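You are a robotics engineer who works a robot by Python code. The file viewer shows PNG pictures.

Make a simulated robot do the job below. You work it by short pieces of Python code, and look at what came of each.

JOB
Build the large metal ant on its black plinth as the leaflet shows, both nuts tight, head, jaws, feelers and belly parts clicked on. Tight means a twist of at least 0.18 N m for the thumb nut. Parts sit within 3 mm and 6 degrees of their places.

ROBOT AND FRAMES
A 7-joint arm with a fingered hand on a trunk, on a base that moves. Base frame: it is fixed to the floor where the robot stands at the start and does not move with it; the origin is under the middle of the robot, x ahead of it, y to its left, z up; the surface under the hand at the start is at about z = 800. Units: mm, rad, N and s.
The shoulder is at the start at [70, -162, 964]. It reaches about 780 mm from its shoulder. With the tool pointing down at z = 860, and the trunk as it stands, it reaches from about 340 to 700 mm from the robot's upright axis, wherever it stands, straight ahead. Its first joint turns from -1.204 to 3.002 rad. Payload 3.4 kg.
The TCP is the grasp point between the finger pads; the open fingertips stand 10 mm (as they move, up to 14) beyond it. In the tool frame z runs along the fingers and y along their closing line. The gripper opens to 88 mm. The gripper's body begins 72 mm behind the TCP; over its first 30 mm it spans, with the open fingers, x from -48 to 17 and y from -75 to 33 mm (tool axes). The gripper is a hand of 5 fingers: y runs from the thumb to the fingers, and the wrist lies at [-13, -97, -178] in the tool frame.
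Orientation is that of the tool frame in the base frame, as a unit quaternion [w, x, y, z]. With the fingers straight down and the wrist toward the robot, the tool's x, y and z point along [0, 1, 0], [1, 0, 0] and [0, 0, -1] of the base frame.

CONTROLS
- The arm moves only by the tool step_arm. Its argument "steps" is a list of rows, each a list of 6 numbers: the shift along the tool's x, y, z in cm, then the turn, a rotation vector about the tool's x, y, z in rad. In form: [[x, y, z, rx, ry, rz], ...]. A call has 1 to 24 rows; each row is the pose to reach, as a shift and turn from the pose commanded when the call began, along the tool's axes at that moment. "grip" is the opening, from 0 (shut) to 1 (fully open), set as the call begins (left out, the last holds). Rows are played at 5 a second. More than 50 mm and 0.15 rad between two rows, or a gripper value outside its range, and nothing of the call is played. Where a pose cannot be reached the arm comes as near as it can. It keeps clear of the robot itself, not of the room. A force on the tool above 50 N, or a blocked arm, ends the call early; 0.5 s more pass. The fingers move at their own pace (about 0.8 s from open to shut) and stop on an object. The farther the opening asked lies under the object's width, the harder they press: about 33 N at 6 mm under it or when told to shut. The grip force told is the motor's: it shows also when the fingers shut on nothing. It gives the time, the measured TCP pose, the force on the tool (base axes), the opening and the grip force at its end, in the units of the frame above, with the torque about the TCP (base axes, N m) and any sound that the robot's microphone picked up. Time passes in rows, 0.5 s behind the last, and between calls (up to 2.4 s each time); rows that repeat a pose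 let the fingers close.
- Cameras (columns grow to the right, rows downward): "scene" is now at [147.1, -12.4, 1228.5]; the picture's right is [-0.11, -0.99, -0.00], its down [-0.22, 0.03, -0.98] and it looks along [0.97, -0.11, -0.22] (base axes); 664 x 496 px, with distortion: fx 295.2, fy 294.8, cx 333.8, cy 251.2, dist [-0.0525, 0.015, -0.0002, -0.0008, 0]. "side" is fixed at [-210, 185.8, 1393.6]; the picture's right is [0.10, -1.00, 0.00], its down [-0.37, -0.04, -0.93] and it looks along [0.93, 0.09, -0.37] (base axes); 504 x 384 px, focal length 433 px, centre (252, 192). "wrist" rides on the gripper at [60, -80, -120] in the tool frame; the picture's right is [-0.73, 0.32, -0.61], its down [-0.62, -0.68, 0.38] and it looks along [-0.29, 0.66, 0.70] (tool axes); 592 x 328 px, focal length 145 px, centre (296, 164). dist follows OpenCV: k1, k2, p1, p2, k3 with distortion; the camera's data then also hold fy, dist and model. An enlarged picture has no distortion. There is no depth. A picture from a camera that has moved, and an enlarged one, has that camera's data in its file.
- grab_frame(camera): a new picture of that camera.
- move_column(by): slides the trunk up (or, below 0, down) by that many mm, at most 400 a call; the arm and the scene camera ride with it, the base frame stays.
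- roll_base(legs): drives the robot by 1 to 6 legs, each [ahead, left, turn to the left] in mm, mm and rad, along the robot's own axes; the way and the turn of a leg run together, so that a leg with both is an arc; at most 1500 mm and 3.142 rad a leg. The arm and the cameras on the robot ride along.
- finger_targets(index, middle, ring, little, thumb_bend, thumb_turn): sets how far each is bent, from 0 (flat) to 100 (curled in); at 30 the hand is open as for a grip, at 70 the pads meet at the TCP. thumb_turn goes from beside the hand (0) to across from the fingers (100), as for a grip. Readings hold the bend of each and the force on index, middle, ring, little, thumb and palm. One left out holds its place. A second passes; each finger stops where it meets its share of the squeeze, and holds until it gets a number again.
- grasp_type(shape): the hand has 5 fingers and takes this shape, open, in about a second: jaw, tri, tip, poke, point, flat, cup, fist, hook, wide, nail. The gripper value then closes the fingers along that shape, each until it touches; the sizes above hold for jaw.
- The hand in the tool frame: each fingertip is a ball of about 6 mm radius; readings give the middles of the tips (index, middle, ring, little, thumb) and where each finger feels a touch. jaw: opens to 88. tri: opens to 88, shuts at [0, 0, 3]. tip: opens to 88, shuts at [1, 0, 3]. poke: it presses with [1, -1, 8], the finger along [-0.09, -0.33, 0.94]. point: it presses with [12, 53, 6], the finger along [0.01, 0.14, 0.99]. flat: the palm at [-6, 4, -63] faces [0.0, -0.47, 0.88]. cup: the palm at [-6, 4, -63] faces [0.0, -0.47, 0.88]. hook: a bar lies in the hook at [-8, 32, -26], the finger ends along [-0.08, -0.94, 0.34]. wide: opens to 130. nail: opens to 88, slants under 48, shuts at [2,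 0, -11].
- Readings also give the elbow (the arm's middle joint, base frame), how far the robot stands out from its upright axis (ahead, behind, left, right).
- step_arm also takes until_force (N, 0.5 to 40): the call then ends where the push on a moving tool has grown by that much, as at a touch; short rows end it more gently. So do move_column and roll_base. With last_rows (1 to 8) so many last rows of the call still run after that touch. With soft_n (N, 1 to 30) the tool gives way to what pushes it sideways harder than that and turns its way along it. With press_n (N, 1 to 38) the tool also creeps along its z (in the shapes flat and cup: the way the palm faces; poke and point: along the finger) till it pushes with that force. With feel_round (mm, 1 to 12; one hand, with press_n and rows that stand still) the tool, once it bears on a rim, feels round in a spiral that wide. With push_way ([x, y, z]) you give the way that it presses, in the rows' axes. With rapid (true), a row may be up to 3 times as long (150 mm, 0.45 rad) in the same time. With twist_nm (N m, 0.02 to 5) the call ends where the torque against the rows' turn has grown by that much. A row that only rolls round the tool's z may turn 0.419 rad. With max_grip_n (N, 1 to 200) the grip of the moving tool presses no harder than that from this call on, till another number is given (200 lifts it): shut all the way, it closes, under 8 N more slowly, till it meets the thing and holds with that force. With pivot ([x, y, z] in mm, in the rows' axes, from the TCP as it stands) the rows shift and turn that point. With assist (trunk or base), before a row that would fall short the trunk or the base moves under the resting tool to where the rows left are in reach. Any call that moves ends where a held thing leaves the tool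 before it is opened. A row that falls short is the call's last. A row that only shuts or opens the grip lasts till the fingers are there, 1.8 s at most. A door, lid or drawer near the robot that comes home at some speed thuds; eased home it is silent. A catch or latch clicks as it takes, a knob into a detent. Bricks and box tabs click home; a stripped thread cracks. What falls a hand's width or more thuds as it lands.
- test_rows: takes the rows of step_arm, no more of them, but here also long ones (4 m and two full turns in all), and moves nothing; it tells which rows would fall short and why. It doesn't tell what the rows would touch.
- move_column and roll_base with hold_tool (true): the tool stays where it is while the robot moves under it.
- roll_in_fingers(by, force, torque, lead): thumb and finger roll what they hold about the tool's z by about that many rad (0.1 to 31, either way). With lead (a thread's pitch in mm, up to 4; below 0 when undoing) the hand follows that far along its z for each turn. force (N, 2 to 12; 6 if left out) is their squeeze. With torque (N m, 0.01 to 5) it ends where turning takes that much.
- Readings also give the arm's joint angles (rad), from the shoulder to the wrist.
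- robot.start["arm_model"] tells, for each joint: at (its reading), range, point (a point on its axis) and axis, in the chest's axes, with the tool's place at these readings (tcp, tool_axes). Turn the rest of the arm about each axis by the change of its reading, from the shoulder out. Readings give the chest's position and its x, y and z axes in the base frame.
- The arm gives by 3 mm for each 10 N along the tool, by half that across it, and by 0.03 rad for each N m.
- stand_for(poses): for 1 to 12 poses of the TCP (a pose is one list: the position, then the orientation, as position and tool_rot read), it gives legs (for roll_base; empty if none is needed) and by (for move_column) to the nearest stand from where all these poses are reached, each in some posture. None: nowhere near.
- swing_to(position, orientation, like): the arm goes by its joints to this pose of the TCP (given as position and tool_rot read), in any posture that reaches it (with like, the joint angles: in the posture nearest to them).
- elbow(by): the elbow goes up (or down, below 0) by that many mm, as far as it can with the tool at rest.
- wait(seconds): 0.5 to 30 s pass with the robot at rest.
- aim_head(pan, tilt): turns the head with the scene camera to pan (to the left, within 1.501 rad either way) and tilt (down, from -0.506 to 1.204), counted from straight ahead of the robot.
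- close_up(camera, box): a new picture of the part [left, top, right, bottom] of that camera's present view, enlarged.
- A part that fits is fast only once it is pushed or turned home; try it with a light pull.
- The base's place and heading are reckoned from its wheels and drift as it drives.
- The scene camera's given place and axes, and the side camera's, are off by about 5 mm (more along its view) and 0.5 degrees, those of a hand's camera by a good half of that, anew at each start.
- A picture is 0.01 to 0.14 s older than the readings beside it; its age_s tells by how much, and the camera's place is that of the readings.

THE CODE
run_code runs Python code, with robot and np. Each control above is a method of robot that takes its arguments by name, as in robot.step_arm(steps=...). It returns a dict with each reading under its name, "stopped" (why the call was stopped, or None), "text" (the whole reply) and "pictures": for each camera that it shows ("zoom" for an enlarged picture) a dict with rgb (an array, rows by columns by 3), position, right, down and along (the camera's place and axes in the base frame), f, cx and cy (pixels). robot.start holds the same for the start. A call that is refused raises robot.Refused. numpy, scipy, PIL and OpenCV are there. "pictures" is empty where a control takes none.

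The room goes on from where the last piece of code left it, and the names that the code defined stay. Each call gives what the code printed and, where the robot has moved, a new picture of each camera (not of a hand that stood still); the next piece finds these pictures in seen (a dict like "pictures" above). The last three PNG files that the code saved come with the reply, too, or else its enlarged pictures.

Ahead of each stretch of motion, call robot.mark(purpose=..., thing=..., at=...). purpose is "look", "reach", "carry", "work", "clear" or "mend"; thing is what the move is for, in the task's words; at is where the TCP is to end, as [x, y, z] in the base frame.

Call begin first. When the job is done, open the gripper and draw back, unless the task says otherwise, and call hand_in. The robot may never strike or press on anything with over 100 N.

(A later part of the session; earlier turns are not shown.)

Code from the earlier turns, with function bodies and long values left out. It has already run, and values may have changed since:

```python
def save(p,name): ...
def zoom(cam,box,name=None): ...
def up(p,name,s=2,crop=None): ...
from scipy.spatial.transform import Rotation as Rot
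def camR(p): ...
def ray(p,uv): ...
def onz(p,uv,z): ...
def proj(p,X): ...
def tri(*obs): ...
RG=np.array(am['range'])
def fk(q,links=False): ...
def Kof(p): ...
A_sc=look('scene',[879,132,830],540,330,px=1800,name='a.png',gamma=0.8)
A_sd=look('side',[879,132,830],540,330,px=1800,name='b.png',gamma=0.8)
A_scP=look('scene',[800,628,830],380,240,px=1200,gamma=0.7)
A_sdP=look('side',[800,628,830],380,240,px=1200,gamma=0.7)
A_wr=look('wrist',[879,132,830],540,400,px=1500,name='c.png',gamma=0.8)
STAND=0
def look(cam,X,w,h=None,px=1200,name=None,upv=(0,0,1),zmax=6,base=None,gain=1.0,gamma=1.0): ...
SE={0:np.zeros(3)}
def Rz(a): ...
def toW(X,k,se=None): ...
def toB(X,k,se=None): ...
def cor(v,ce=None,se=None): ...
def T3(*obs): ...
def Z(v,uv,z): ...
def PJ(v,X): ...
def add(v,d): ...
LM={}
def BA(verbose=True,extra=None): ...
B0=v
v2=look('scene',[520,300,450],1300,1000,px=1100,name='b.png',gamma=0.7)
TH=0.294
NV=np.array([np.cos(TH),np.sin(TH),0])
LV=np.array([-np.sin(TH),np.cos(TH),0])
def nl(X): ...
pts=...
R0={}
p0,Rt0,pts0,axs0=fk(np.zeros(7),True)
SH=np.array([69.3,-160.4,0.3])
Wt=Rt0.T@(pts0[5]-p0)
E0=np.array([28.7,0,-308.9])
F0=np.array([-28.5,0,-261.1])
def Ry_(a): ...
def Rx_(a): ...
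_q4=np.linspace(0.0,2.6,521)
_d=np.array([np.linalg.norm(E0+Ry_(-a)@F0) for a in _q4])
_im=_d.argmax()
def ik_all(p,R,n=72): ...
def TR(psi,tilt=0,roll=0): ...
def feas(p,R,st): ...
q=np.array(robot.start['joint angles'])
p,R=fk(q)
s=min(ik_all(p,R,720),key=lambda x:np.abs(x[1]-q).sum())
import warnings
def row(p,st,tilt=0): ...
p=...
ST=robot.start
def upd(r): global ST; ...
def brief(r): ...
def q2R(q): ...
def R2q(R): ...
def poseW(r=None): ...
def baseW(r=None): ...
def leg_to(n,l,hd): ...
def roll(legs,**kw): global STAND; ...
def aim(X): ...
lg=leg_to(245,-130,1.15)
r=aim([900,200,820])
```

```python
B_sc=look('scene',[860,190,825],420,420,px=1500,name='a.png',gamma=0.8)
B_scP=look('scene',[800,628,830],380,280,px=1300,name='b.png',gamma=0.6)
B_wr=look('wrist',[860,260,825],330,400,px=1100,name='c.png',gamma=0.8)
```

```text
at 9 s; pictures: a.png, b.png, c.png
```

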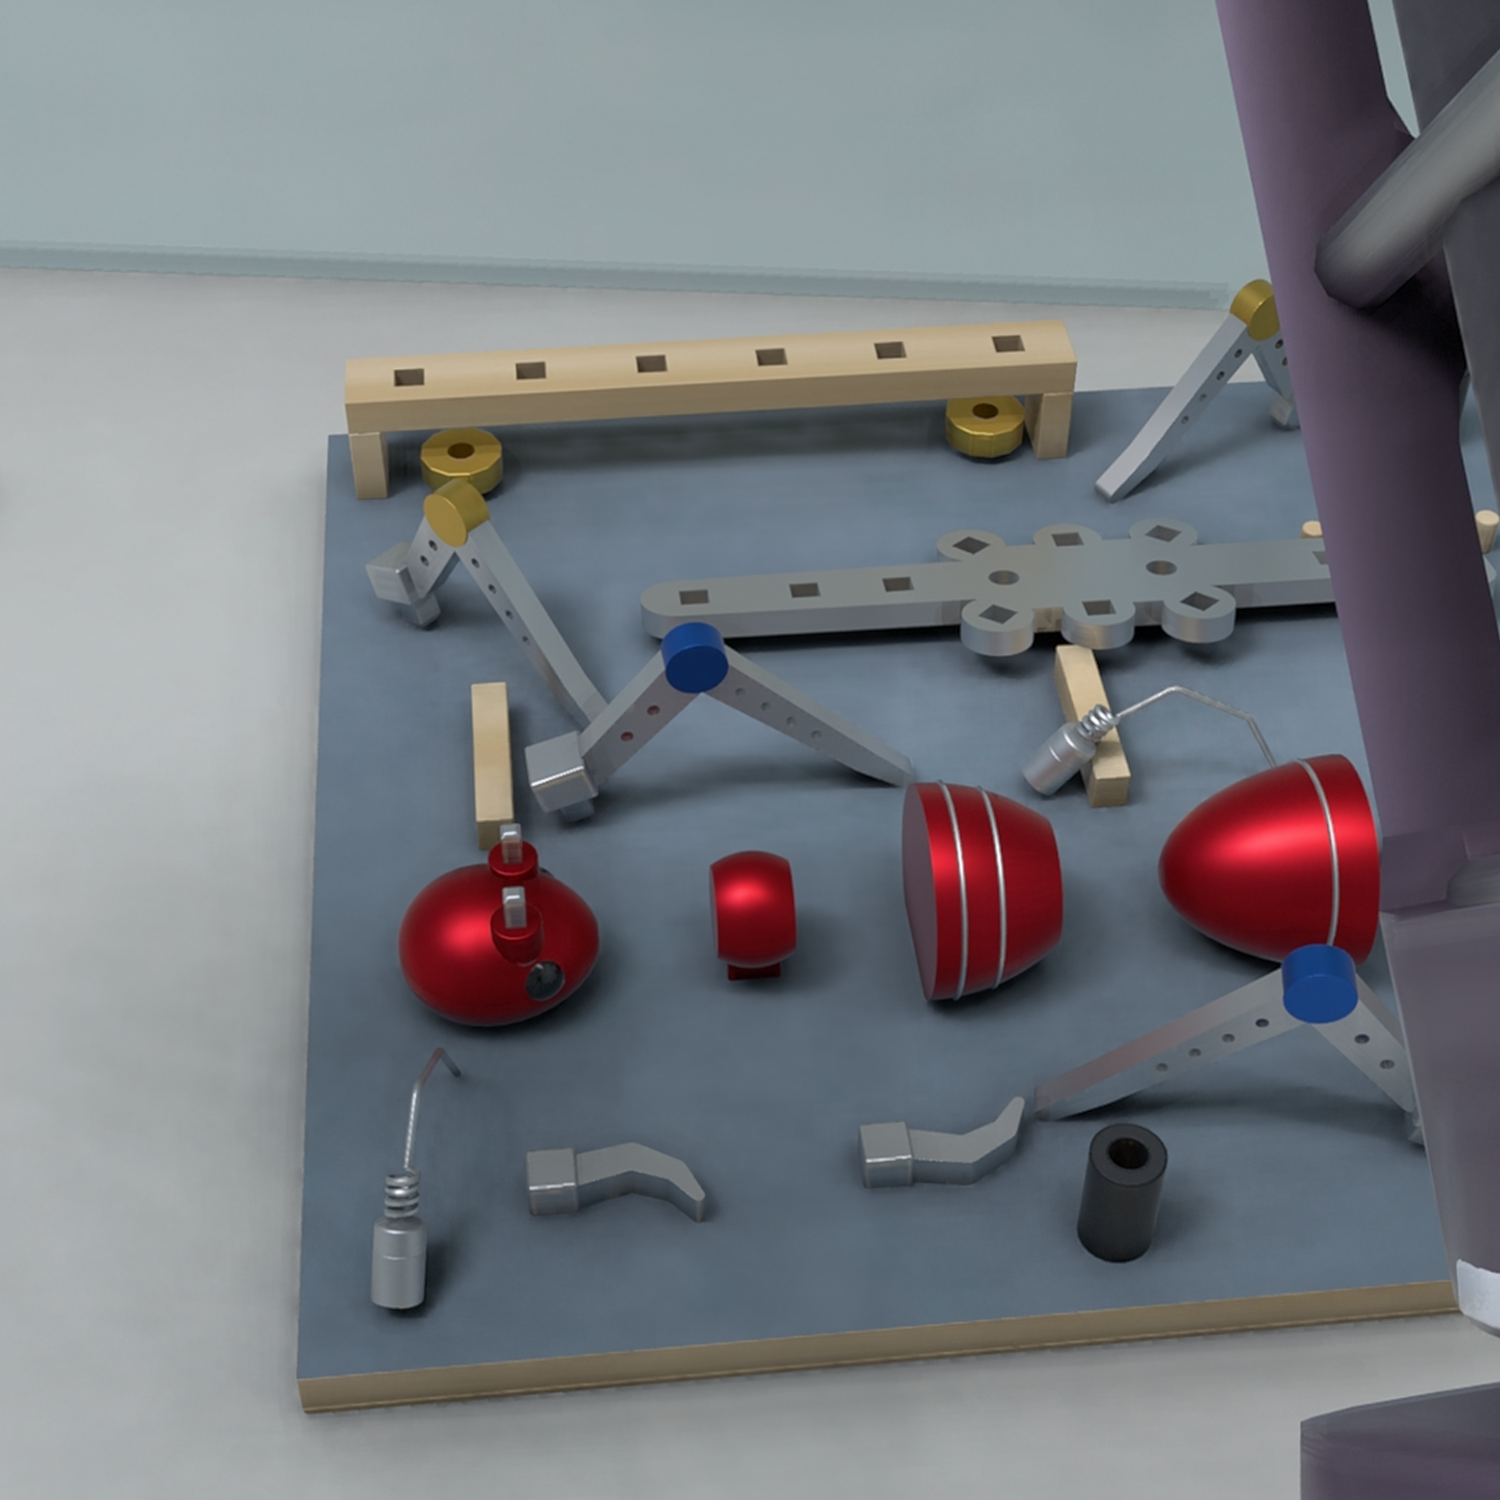

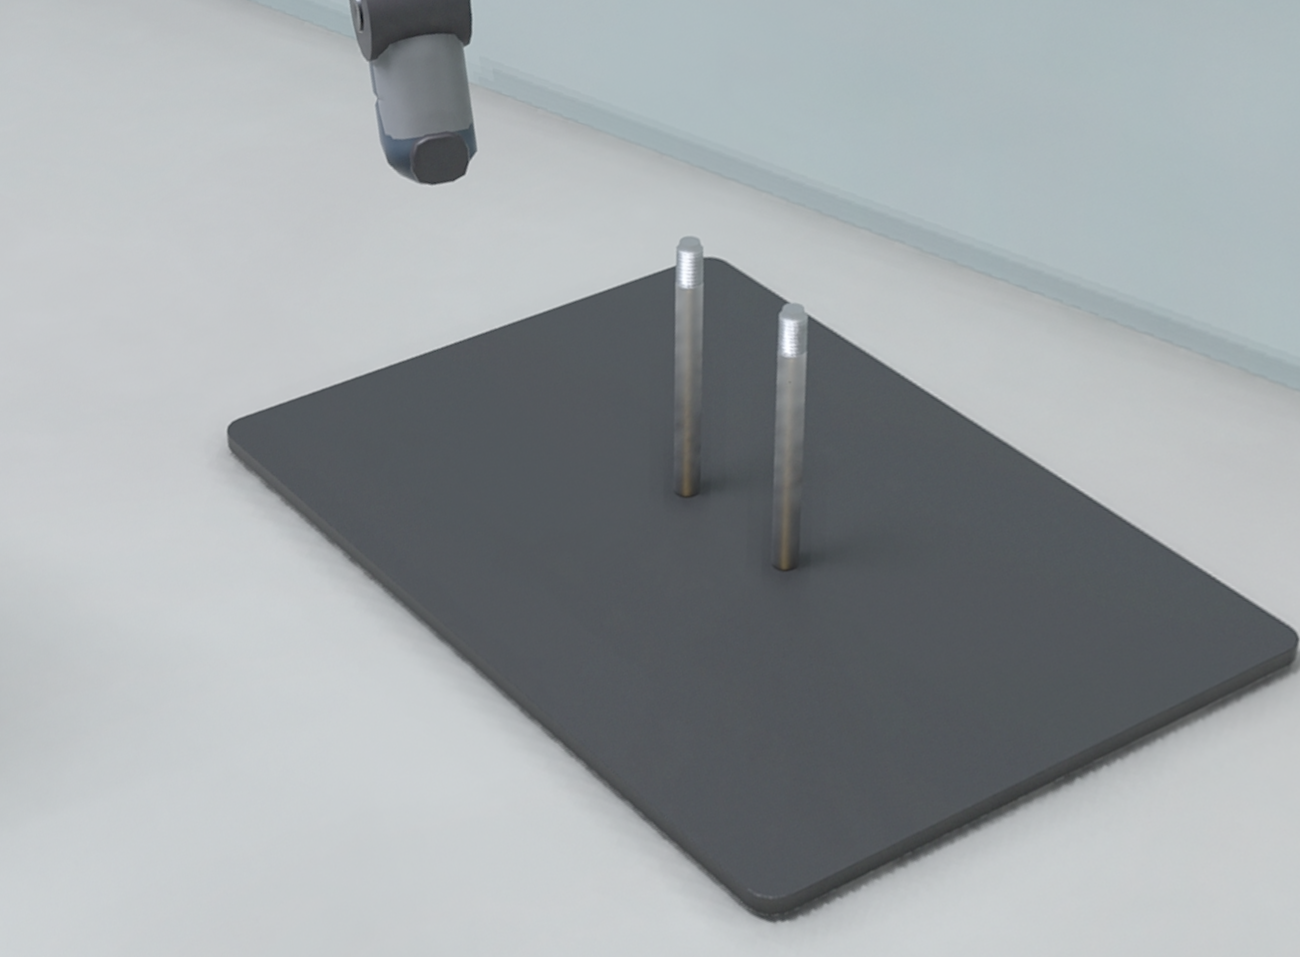

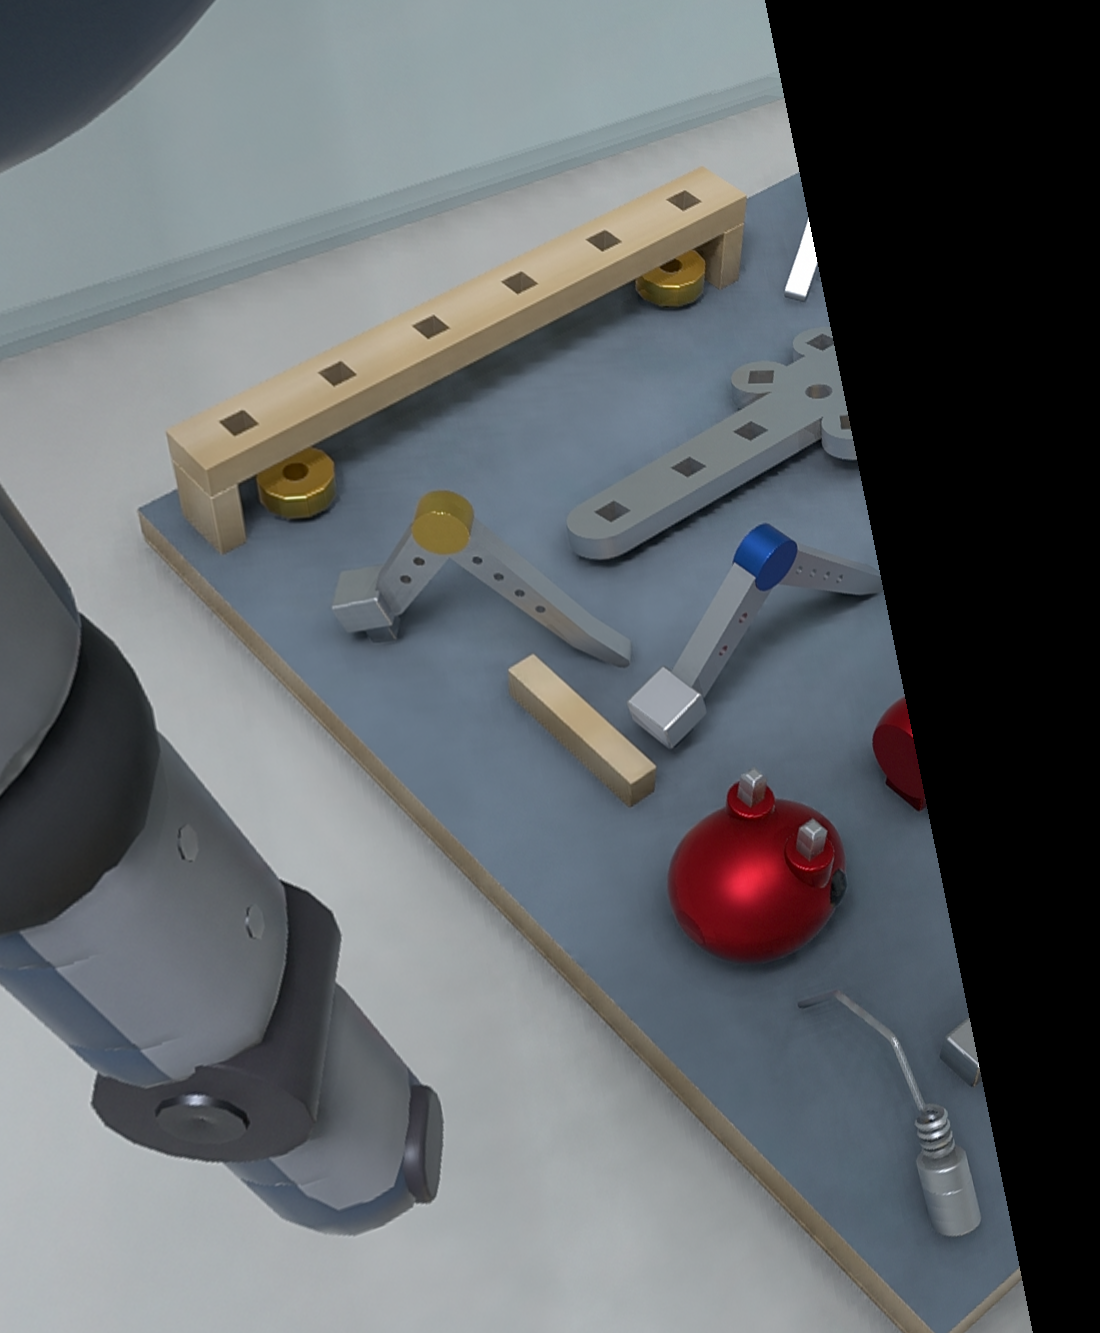

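```python
save(A_scP,'a.png');save(A_sdP,'b.png')
B_wrP=look('wrist',[800,628,830],420,340,px=1200,name='c.png',gamma=0.6)
```

```text
at 9 s; pictures: a.png, b.png, c.png
```

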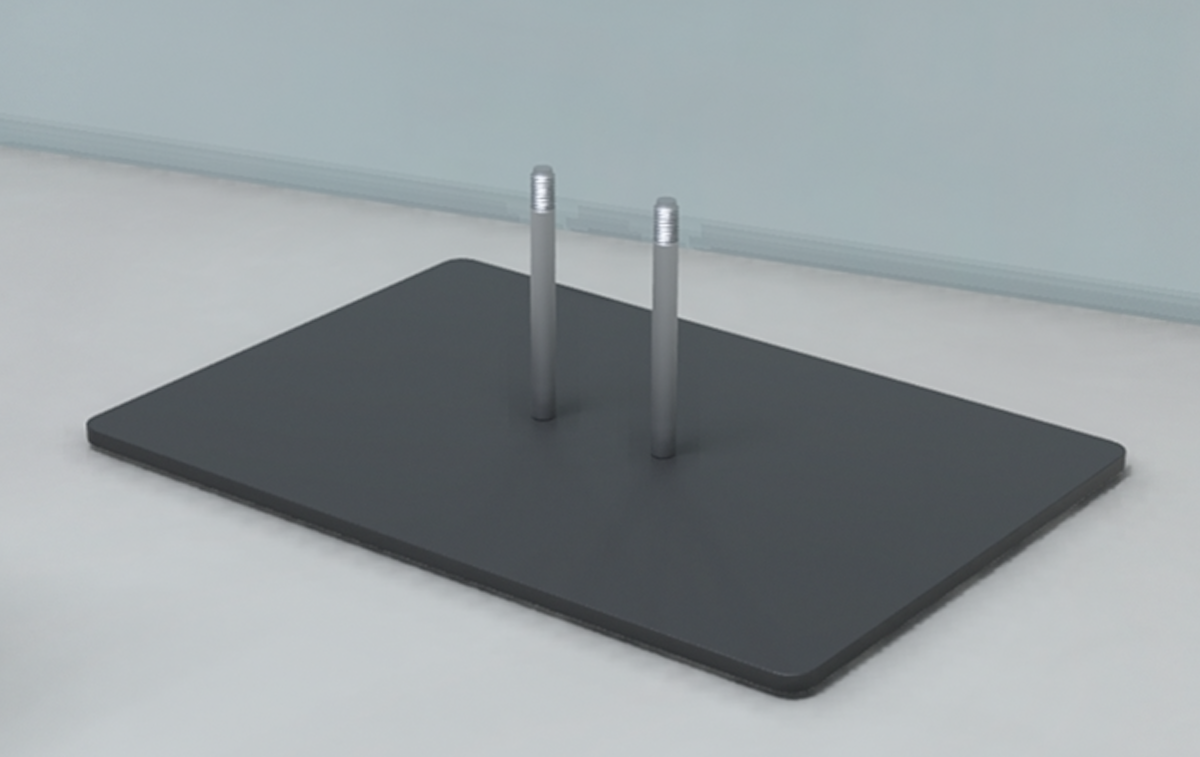

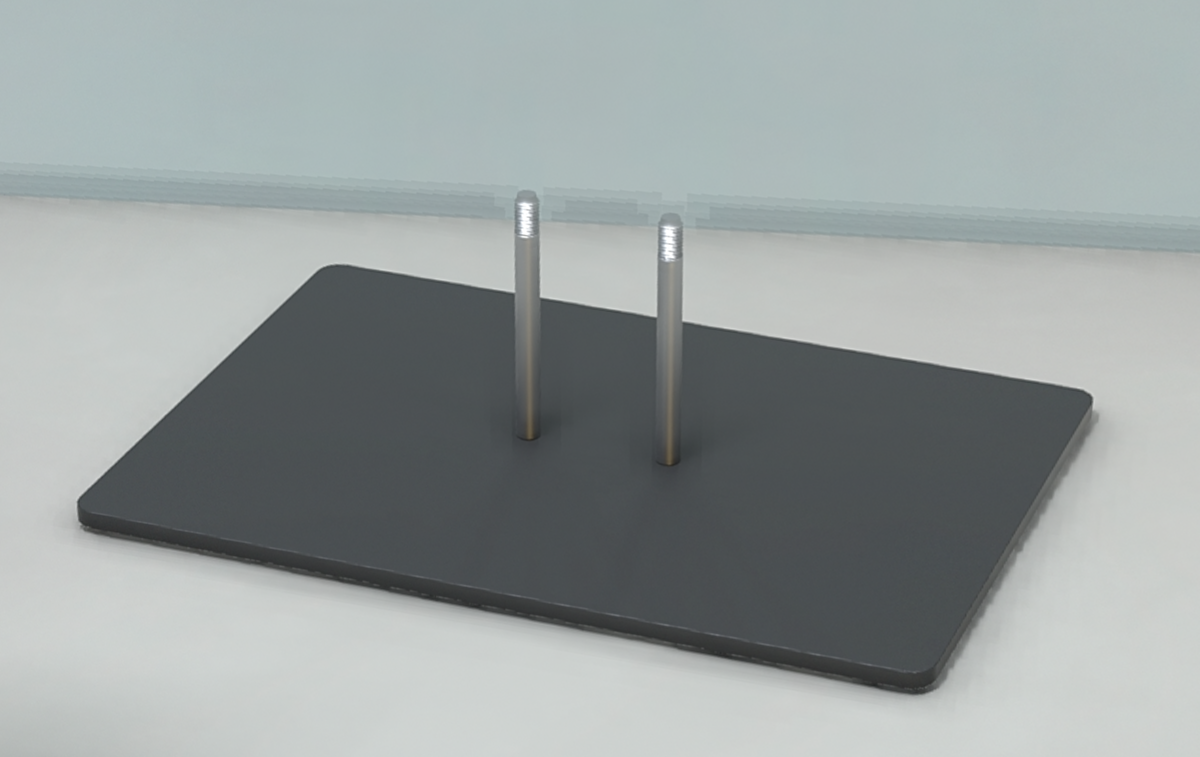

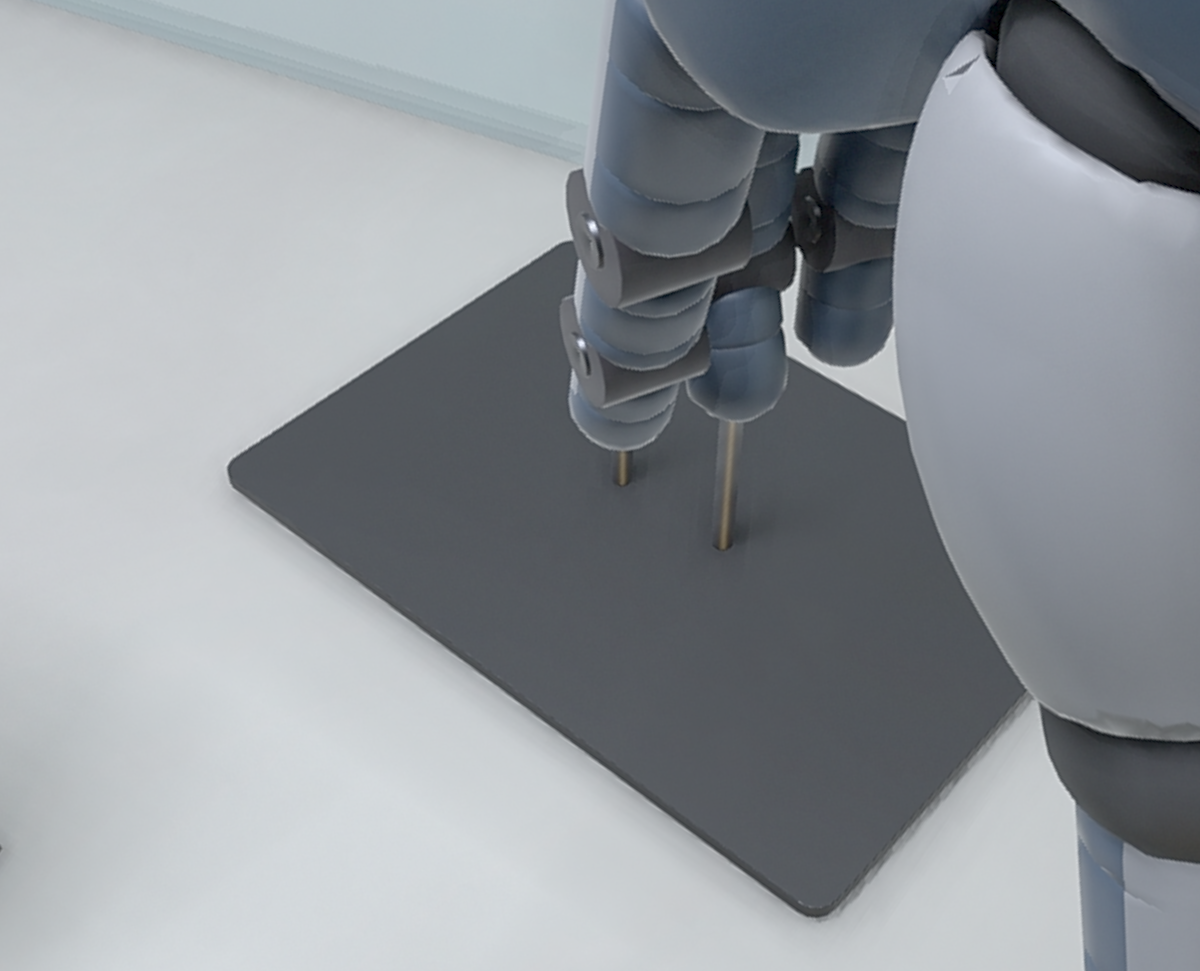

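```python
add(B_sc,dict(r1=(409,377),r2=(530,370),r3=(651,364),r4=(771,357),r5=(890,350),r6=(1008,344),nut1=(460,450),nut2=(985,411),spN=(1128,1153),sp1=(1003,577),sp2=(1161,567),tFL=(297,1379),tBL=(329,435),pin1=(1312,528),pin2=(1487,519),hb1=(693,597),hb2=(804,590),hb3=(898,584),hLR=(970,545),hLM=(1067,539),hLF=(1163,533),hRR=(997,614),hRM=(1098,608),hRF=(1198,601)))
add(B_wr,dict(r1=(238,422),r2=(337,373),r3=(431,326),r4=(519,282),r5=(603,241),r6=(684,201),nut1=(295,471),sp1=(818,391),tBL=(138,510),hb1=(612,511),hb2=(688,467),hb3=(750,431),hLR=(761,377),hLM=(820,342)))
add(A_wr,dict(hb1=(507,449),hb2=(591,444),hb3=(663,441),hLR=(727,413),hLM=(800,409),hLF=(875,406),hRR=(733,463),hRM=(811,459),hRF=(889,456),hH=(996,424),hJL=(1080,404),hJR=(1098,435)))
add(A_sc,dict(hb3=(741,481),hLR=(796,456),hLM=(881,443),hLF=(965,430),hRR=(843,483),hRM=(932,469),hRF=(1019,456),hH=(1120,423),hJL=(1201,401),hJR=(1240,415)))
add(A_sd,dict(hb1=(533,541),hb3=(714,498),hLR=(755,466),hLM=(840,446),hLF=(922,427),hRR=(821,494),hRM=(906,474),hRF=(990,453),hH=(1076,410),hJL=(1151,379),hJR=(1197,394)))
add(A_scP,dict(pt1=(542,168),pt2=(666,200),pb1=(543,415),pb2=(663,453)))
add(A_sdP,dict(pt1=(526,193),pt2=(670,216),pb1=(527,434),pb2=(668,459)))
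add(B_scP,dict(pt1=(690,242),pt2=(793,309),pb1=(686,489),pb2=(785,563)))
add(B_wrP,dict(pb1=(622,481),pb2=(722,543)))
BA()
for k in LM: print(k,LM[k])
c=(LM['sp1']+LM['sp2'])/2;ax=LM['hH']-LM['hb1'];hs=np.arctan2(ax[1],ax[0]);print(hs)
for k in LM:
    if k[0]=='h' or k in('sp1','sp2'): print(k,Rz(-hs)@(LM[k]-c))
```

```text
scene 0 rms 0.19 [('hLF', [0.7, 0.0])]
side 0 rms 0.17 []
wrist 0 rms 0.15 []
scene 1 rms 0.14 []
wrist 1 rms 0.14 []
scene 0 rms 0.10 []
side 0 rms 0.14 []
scene 1 rms 0.12 []
wrist 1 rms 0.23 []
scene [-0.26  0.08 -0.35] [-0.78 -2.76  4.48]
side [ 0.17 -0.01 -0.16] [-0.5  -0.46  3.97]
wrist [-0.12 -0.15  0.19] [-0.38 -0.06  0.19]
stand 1 [-14.25  15.79] 1.284972696715848
nut1 [941.47 337.92 829.02]
nut2 [1020.03  188.96  829.72]
pin1 [999.31  78.31 828.34]
pin2 [1022.69   29.38  828.94]
r1 [941.03 353.53 853.52]
r2 [957.46 319.62 853.7 ]
r3 [974.01 285.76 853.94]
r4 [991.   252.04 853.88]
r5 [1007.68  218.41  853.85]
r6 [1023.95  184.58  854.13]
sp1 [940.15 159.52 830.66]
sp2 [961.8  116.95 830.54]
spF [1074.67   53.94  846.69]
spN [733.63  71.25 846.54]
sq2 [821.58 -32.   827.04]
tBL [949.7  390.38 815.31]
tBR [1127.1    35.54  815.51]
tFL [630.77 231.94 815.88]
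th1 [873.93 -33.67 842.64]
th2 [838.12 -65.21 842.66]
hH [983.66  70.94 830.99]
hJL [1011.78   43.94  828.41]
hJR [987.3   31.61 834.22]
hLF [983.66 121.08 825.94]
hLM [970.46 148.07 825.88]
hLR [956.68 174.62 826.13]
hRF [943.61 101.94 835.64]
hRM [930.95 128.68 835.32]
hRR [918.11 155.36 835.13]
hb1 [899.29 242.41 830.25]
hb2 [913.55 212.99 830.55]
hb3 [925.97 188.14 830.5 ]
pb1 [799.29 651.1  809.17]
pb2 [801.99 603.72 809.05]
pt1 [800.09 651.74 893.03]
pt2 [802.07 604.02 893.28]
-1.1135414036653615
sp1 [-23.88  -0.31   0.06]
sp2 [23.88  0.31 -0.06]
hH [74.8  -0.39  0.39]
hJL [111.45  12.93  -2.19]
hJR [111.71 -14.48   3.62]
hLF [29.82 21.75 -4.66]
hLM [-0.22 21.83 -4.72]
hLR [-30.13  21.18  -4.47]
hRF [ 29.31 -22.64   5.04]
hRM [ -0.27 -22.19   4.72]
hRR [-29.87 -21.93   4.53]
hb1 [-116.3    -0.39   -0.35]
hb2 [-83.6   -0.58  -0.05]
hb3 [-55.82  -0.41  -0.1 ]
at 9 s; pictures: none, as the robot has not moved
```

```python
from scipy.spatial.transform import Slerp
def plan(wps,vmax=38,wmax=0.13,blend=30,amax=14,vend=None):
    """wps: list of (pos,R) in world; returns poses per row along a rounded path with eased speed"""
    p,R=poseW();Ps=[p]+[np.array(w[0],float) for w in wps];Rs=[R]
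    for w in wps: Rs.append(Rs[-1] if w[1] is None else w[1])
    k=vmax/wmax;P=[];Q=[]
    for i in range(len(wps)):
        ang=Rot.from_matrix(Rs[i].T@Rs[i+1]).magnitude();L=max(np.linalg.norm(Ps[i+1]-Ps[i]),ang*k)
        n=max(2,int(L*2));t=np.linspace(0,1,n,endpoint=False)
        P.append(Ps[i]+np.outer(t,Ps[i+1]-Ps[i]));Q.append(Slerp([0,1],Rot.from_matrix([Rs[i],Rs[i+1]]))(t).as_quat())
    P=np.vstack(P+[Ps[-1]]);Q=np.vstack(Q+[Rot.from_matrix(Rs[-1]).as_quat()])
    for i in range(1,len(Q)):
        if Q[i]@Q[i-1]<0: Q[i]*=-1
    A=np.hstack([P,Q]);N=len(A);cs=np.vstack([np.zeros(7),np.cumsum(A,0)]);idx=np.arange(N)
    h=np.minimum(np.minimum(idx,N-1-idx),int(blend*2));A=(cs[idx+h+1]-cs[idx-h])/(2*h+1)[:,None]
    P=A[:,:3];RR=Rot.from_quat(A[:,3:])
    ds=np.maximum(np.linalg.norm(np.diff(P,axis=0),axis=1),(RR[:-1].inv()*RR[1:]).magnitude()*k);S=np.concatenate([[0],np.cumsum(ds)]);L=S[-1]
    n=1
    while True:
        sp=np.minimum(vmax,np.minimum(amax*(np.arange(n)+0.8),amax*(n-np.arange(n)-0.4)))
        if sp.sum()>=L: break
        n+=1
    s=np.cumsum(sp)*L/sp.sum();j=np.interp(s,S,idx)
    out=[]
    for jj in j:
        a=min(int(jj),N-2);f=jj-a;x=A[a]*(1-f)+A[a+1]*f;out.append((x[:3],Rot.from_quat(x[3:]).as_matrix()))
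    return out
def rows_of(poses,ref=None):
    p,R=ref or poseW()
    return [[round(float(x),5) for x in np.concatenate([R.T@(P-p)/10,Rot.from_matrix(R.T@Q).as_rotvec()])] for P,Q in poses]
def err(P,Q=None):
    p,R=poseW();print('   at',p,'off',p-np.array(P),'' if Q is None else 'deg %s'%np.degrees(Rot.from_matrix(R@Q.T).as_rotvec()))
def go(wps,test=True,hold=0,dry=False,vmax=38,wmax=0.13,blend=30,amax=14,**kw):
    ps=plan(wps,vmax,wmax,blend,amax);ps+=[ps[-1]]*hold
    if dry or test:
        t=robot.test_rows(steps=rows_of(ps if len(ps)<=24 else [ps[int(i)] for i in np.linspace(0,len(ps)-1,24)]))
        if dry: print(len(ps),t['text']);return t
        if 'short' in t['text'].lower() and not t['text'].lower().startswith('no'): print('TEST:',t['text']);raise RuntimeError('rows fall short')
    tgt=ps[-1]
    while ps:
        r=upd(robot.step_arm(steps=rows_of(ps[:24]),**kw));ps=ps[24:];kw.pop('grip',None)
        if r['stopped']: break
    brief(r);err(*tgt);return r
def rel(ds,**kw):
    """rows as world shifts (mm) from the commanded pose"""
    p,R=poseW();r=upd(robot.step_arm(steps=[[float(x) for x in R.T@np.array(d,float)/10]+[0,0,0] for d in ds],**kw));brief(r);print('   at',poseW()[0]);return r
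def mark(purpose,thing,at): robot.mark(purpose=purpose,thing=thing,at=[float(x) for x in toB(at,STAND)])
print(nl(baseW()[0]),baseW()[1],nl(LM['spF']))
S=LM['spF'];psi=0.15
t=go([(S+[-60,20,110],TR(psi)),(S+[0,0,35],TR(psi))],dry=True);print({k:v for k,v in t.items() if k!='text'})
b,h=baseW();st=(nl(b)[0],nl(b)[1],h,1083)
print(feas(S+[0,0,-7],TR(psi),st))
print(robot.test_rows(steps=rows_of([(S+[0,0,35],TR(psi)),(S+[0,0,-7],TR(psi))]))['text'])
```

```text
[ 247.74 -128.92    0.  ] 1.170427004355922 [1044.19 -259.8   846.69]
20 would fall short: row 13 (row 13: joint 3, 6 at its end (1 is at the shoulder); short by 38.0 mm and 0.07 rad; another posture of the arm reaches the last pose; with assist the robot looks for a place from which the rows are in reach)
fingertips at the last pose, as now bent (base frame): [[1128.0, 45.0, 881.0], [1131.0, 31.0, 880.0], [1133.0, 17.0, 883.0], [1132.0, 4.0, 899.0], [1031.0, 27.0, 882.0]]
{'stopped': None, 'would fall short': 'row 13 (row 13: joint 3, 6 at its end (1 is at the shoulder); short by 38.0 mm and 0.07 rad; another posture of the arm reaches the last pose; with assist the robot looks for a place from which the rows are in reach)', 'fingertips at the last pose, as now bent (base frame)': [[1128.0, 45.0, 881.0], [1131.0, 31.0, 880.0], [1133.0, 17.0, 883.0], [1132.0, 4.0, 899.0], [1031.0, 27.0, 882.0]], 'pictures': {}}
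(np.float64(0.635974529949754), array([ 1.57,  0.65,  1.89,  0.87, -1.38, -0.78, -0.68]), array([ 299.74, -367.93,   -8.16]), np.float64(541.1134645720908))
every row is in reach
fingertips at the last pose, as now bent (base frame): [[1128.0, 45.0, 839.0], [1131.0, 31.0, 838.0], [1133.0, 17.0, 841.0], [1132.0, 4.0, 857.0], [1031.0, 27.0, 840.0]]
at 9 s; pictures: scene, wrist, side
```

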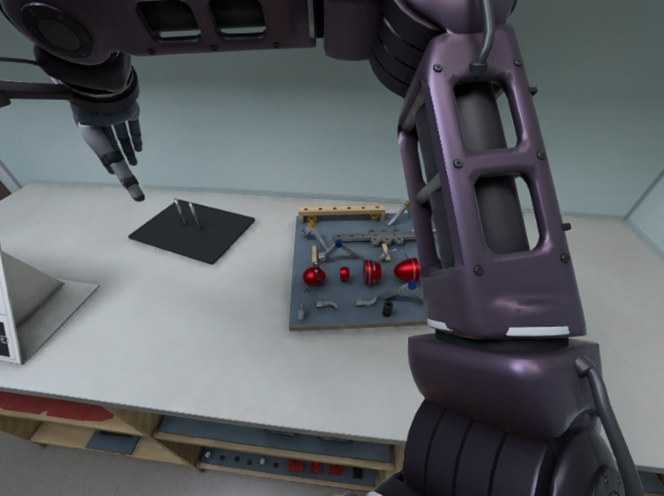

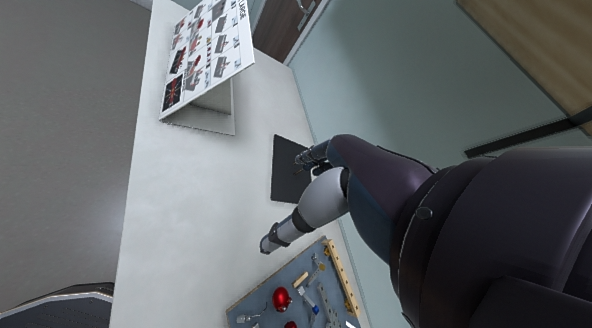

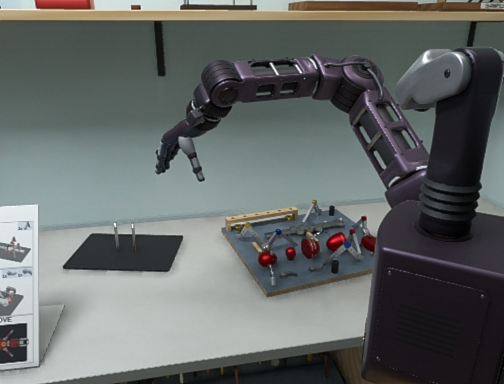

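```python
def stnow():
    b,h=baseW();return (nl(b)[0],nl(b)[1],h,ST['chest position'][2])
def sols(p,R,st=None,n=24):
    n_,l,hd,zc=st or stnow();c=NV*n_+LV*l+[0,0,zc];Rb=Rz(hd)
    return [(m,q,Rb@e+c,D) for m,q,e,D in ik_all(Rb.T@(np.array(p)-c),Rb.T@R,n)]
for m,q,e,D in sols(S+[0,0,-7],TR(psi)): print('%.2f'%m,q,nl(e))
print()
for m,q,e,D in sols(*poseW()): print('%.2f'%m,q,nl(e))
p,R=poseW()
for wp in ([(S+[-20,10,70],TR(psi)),(S+[0,0,35],TR(psi))],[(S+[0,0,35],TR(psi))],[(np.array([800,230,960.]),TR(0.5)),(S+[-30,10,85],TR(psi)),(S+[0,0,35],TR(psi))]):
    t=go(wp,dry=True)
```

```text
0.34 [ 1.8   0.74  2.23  0.87 -1.87 -0.54 -0.66] [ 723.4  -160.35 1115.72]
0.17 [ 1.91  0.81  2.4   0.87 -2.2  -0.43 -0.55] [ 722.15 -180.32 1129.75]
0.17 [ 1.91  1.37 -2.4   0.87  1.55 -0.69  0.68] [ 698.58 -304.68 1090.99]
0.61 [ 1.4   1.41 -1.65  0.87  1.33 -0.8   0.65] [ 694.54 -312.67 1068.25]
0.50 [ 0.84  1.38 -0.86  0.87  1.13 -0.92  0.6 ] [ 691.25 -314.47 1044.11]
0.39 [ 0.58  1.3  -0.37  0.87  0.94 -1.02  0.53] [ 688.95 -309.98 1020.2 ]
0.30 [ 0.51  1.2  -0.06  0.87  0.75 -1.11  0.44] [ 687.78 -299.5   998.16]
0.23 [ 0.53  1.1   0.17  0.87  0.56 -1.18  0.34] [ 687.83 -283.73  979.48]
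0.18 [ 0.58  1.    0.36  0.87  0.37 -1.24  0.22] [ 689.08 -263.77  965.45]
0.15 [ 0.66  0.91  0.54  0.87  0.17 -1.27  0.1 ] [ 691.47 -240.96  957.02]
0.14 [ 0.75  0.82  0.71  0.87 -0.02 -1.28 -0.02] [ 694.82 -216.86  954.76]
0.15 [ 0.85  0.75  0.88  0.87 -0.22 -1.26 -0.15] [ 698.9  -193.11  958.83]
0.19 [ 0.96  0.7   1.05  0.87 -0.41 -1.22 -0.27] [ 703.45 -171.33  968.95]
0.25 [ 1.08  0.65  1.22  0.87 -0.61 -1.17 -0.38] [ 708.14 -153.01  984.42]
0.32 [ 1.2   0.62  1.39  0.87 -0.8  -1.09 -0.48] [ 712.65 -139.4  1004.21]
0.42 [ 1.33  0.61  1.55  0.87 -0.99 -1.   -0.57] [ 716.69 -131.42 1026.95]
0.52 [ 1.45  0.62  1.72  0.87 -1.18 -0.89 -0.63] [ 719.98 -129.61 1051.09]
0.64 [ 1.57  0.65  1.89  0.87 -1.38 -0.78 -0.68] [ 722.28 -134.1  1075.  ]
0.50 [ 1.69  0.69  2.06  0.87 -1.6  -0.66 -0.69] [ 723.45 -144.58 1097.04]
0.34 [1.8  0.74 2.23 0.87 1.28 0.54 2.48] [ 723.4  -160.35 1115.72]
0.17 [1.91 0.81 2.4  0.87 0.94 0.43 2.59] [ 722.15 -180.32 1129.75]
0.17 [ 1.91  1.37 -2.4   0.87 -1.59  0.69 -2.46] [ 698.58 -304.68 1090.99]
0.51 [ 1.4   1.41 -1.65  0.87 -1.81  0.8  -2.49] [ 694.54 -312.67 1068.25]
0.46 [ 0.84  1.38 -0.86  0.87 -2.01  0.92 -2.54] [ 691.25 -314.47 1044.11]
0.39 [ 0.58  1.3  -0.37  0.87 -2.2   1.02 -2.61] [ 688.95 -309.98 1020.2 ]
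0.30 [ 0.51  1.2  -0.06  0.87 -2.39  1.11 -2.7 ] [ 687.78 -299.5   998.16]
0.20 [ 0.53  1.1   0.17  0.87 -2.58  1.18 -2.81] [ 687.83 -283.73  979.48]
0.08 [ 0.58  1.    0.36  0.87 -2.77  1.24 -2.92] [ 689.08 -263.77  965.45]
0.13 [0.96 0.7  1.05 0.87 2.73 1.22 2.87] [ 703.45 -171.33  968.95]
0.24 [1.08 0.65 1.22 0.87 2.53 1.17 2.76] [ 708.14 -153.01  984.42]
0.32 [1.2  0.62 1.39 0.87 2.34 1.09 2.66] [ 712.65 -139.4  1004.21]
0.42 [1.33 0.61 1.55 0.87 2.15 1.   2.58] [ 716.69 -131.42 1026.95]
0.49 [1.45 0.62 1.72 0.87 1.96 0.89 2.51] [ 719.98 -129.61 1051.09]
0.54 [1.57 0.65 1.89 0.87 1.76 0.78 2.46] [ 722.28 -134.1  1075.  ]
0.50 [1.69 0.69 2.06 0.87 1.54 0.66 2.45] [ 723.45 -144.58 1097.04]
0.01 [-1.14  2.25 -0.57  0.87 -2.65 -0.36 -0.31] [ 719.76 -203.13 1138.18]
0.15 [-1.    2.07 -0.21  0.87  2.53 -0.37  0.36] [ 712.33 -250.97 1136.37]
0.17 [-0.98  1.96  0.02  0.87  2.11 -0.46  0.56] [ 707.78 -272.75 1126.25]
0.13 [-1.03  1.86  0.3   0.87  1.8  -0.57  0.66] [ 703.09 -291.07 1110.78]
0.01 [-1.14  2.25 -0.57  0.87  0.49  0.36  2.83] [ 719.76 -203.13 1138.18]
0.15 [-1.    2.07 -0.21  0.87 -0.61  0.37 -2.78] [ 712.33 -250.97 1136.37]
0.17 [-0.98  1.96  0.02  0.87 -1.03  0.46 -2.58] [ 707.78 -272.75 1126.25]
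0.13 [-1.03  1.86  0.3   0.87 -1.34  0.57 -2.49] [ 703.09 -291.07 1110.78]

0.20 [ 2.59  0.45 -2.36  1.64  1.93 -0.96  0.95] [ 612.06 -123.31 1317.29]
0.26 [ 2.43  0.56 -2.09  1.64  1.74 -1.16  1.01] [ 646.72 -122.64 1282.82]
0.05 [ 2.23  0.62 -1.79  1.64  1.57 -1.36  1.03] [ 673.56 -113.4  1243.02]
0.20 [ 2.59  0.45 -2.36  1.64 -1.21  0.96 -2.19] [ 612.06 -123.31 1317.29]
0.26 [ 2.43  0.56 -2.09  1.64 -1.4   1.16 -2.13] [ 646.72 -122.64 1282.82]
0.05 [ 2.23  0.62 -1.79  1.64 -1.57  1.36 -2.12] [ 673.56 -113.4  1243.02]
0.04 [-0.91  2.52  1.35  1.64  1.57 -1.36  1.03] [ 673.56 -113.4  1243.02]
0.04 [-0.91  2.52  1.35  1.64 -1.57  1.36 -2.12] [ 673.56 -113.4  1243.02]
20 every row is in reach
fingertips at the last pose, as now bent (base frame): [[1128.0, 45.0, 881.0], [1131.0, 31.0, 880.0], [1133.0, 17.0, 883.0], [1132.0, 4.0, 899.0], [1031.0, 27.0, 882.0]]
20 every row is in reach
fingertips at the last pose, as now bent (base frame): [[1128.0, 45.0, 881.0], [1131.0, 31.0, 880.0], [1133.0, 17.0, 883.0], [1132.0, 4.0, 899.0], [1031.0, 27.0, 882.0]]
21 every row is in reach
fingertips at the last pose, as now bent (base frame): [[1128.0, 45.0, 881.0], [1131.0, 31.0, 880.0], [1133.0, 17.0, 883.0], [1132.0, 4.0, 899.0], [1031.0, 27.0, 882.0]]
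at 9 s; pictures: scene, wrist, side
```

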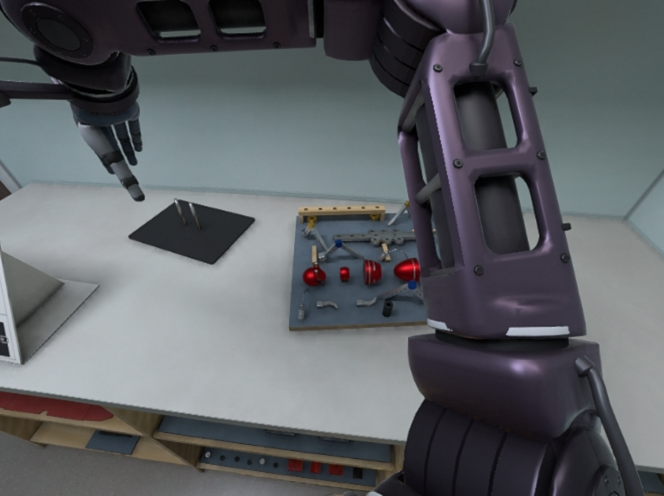

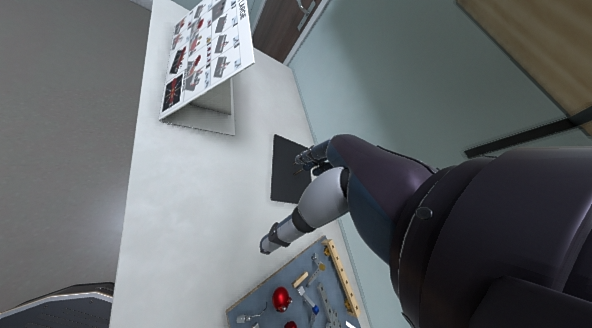

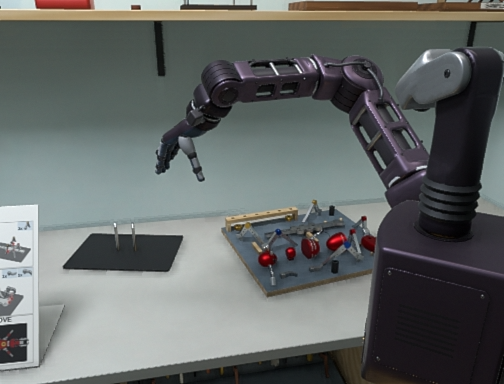

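```python
def go(wps,test=True,hold=0,dry=False,vmax=38,wmax=0.13,blend=30,amax=14,**kw):
    ps=plan(wps,vmax,wmax,blend,amax);ps+=[ps[-1]]*hold
    if dry or test:
        t=robot.test_rows(steps=rows_of(ps if len(ps)<=24 else [ps[int(i)] for i in np.linspace(0,len(ps)-1,24)]))
        if dry: print(len(ps),t['text'].split('\n')[0]);return t
        if 'would fall short' in t: print('TEST:',t['text']);raise RuntimeError('rows fall short')
    tgt=ps[-1]
    while ps:
        r=upd(robot.step_arm(steps=rows_of(ps[:24]),**kw));ps=ps[24:];kw.pop('grip',None)
        if r['stopped']: break
    brief(r);err(*tgt);return r
mark('reach','far black spacer',S+[0,0,-7])
r=upd(robot.grasp_type(shape='tip'));print(r['fingertips'],r['bend'])
r=go([(np.array([800,230,960.]),TR(0.5)),(S+[-30,5,85],TR(psi)),(S+[0,0,35],TR(psi))],grip=36/88)
print(r['fingertips'],r['bend'])
C_wr=look('wrist',toB(S+[0,0,25],STAND),170,150,px=1000,name='a.png',gamma=0.8)
C_wr2=look('wrist',toB([1000,150,830],STAND),330,260,px=1200,name='b.png',gamma=0.8)
```

```text
[[-0.7, 48.4, 1.6], [-7.8, -3.4, -36.3], [-21.3, -6.3, -43.4], [-30.4, -8.1, -48.8], [0.1, -50.0, 1.1]] [31.0, 90.0, 93.0, 93.0, 33.0, 97.0]
stopped: None | time_s=15.6 position=[1082.1, 31.8, 883.9] force=[-0.4, 0.6, 0.1] ft_torque=[0.0, 0.0, 0.0] gripper_width=36.4 finger_force=0.2 finger forces=[0.0, 0.0, 0.0, 0.0, 0.0, 0.0] joint angles=[2.014, 1.436, -2.224, 0.963, 1.346, -0.887, 0.677] elbow=[757.2, -123.0, 1098.3]
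   > joints allow a turn about the tool's z of: [0.873, -0.698]
   at [1074.93   52.87  883.9 ] off [ 0.26 -1.06  2.21] deg [ 0.    0.   -0.18]
[[0.5, 24.1, 3.1], [-8.0, -2.8, -39.6], [-20.6, -6.5, -47.6], [-31.2, -6.7, -52.2], [-0.6, -24.8, 2.1]] [53.0, 93.0, 95.0, 96.0, 52.0, 100.0]
at 16 s; pictures: scene, wrist, side, a.png, b.png
```

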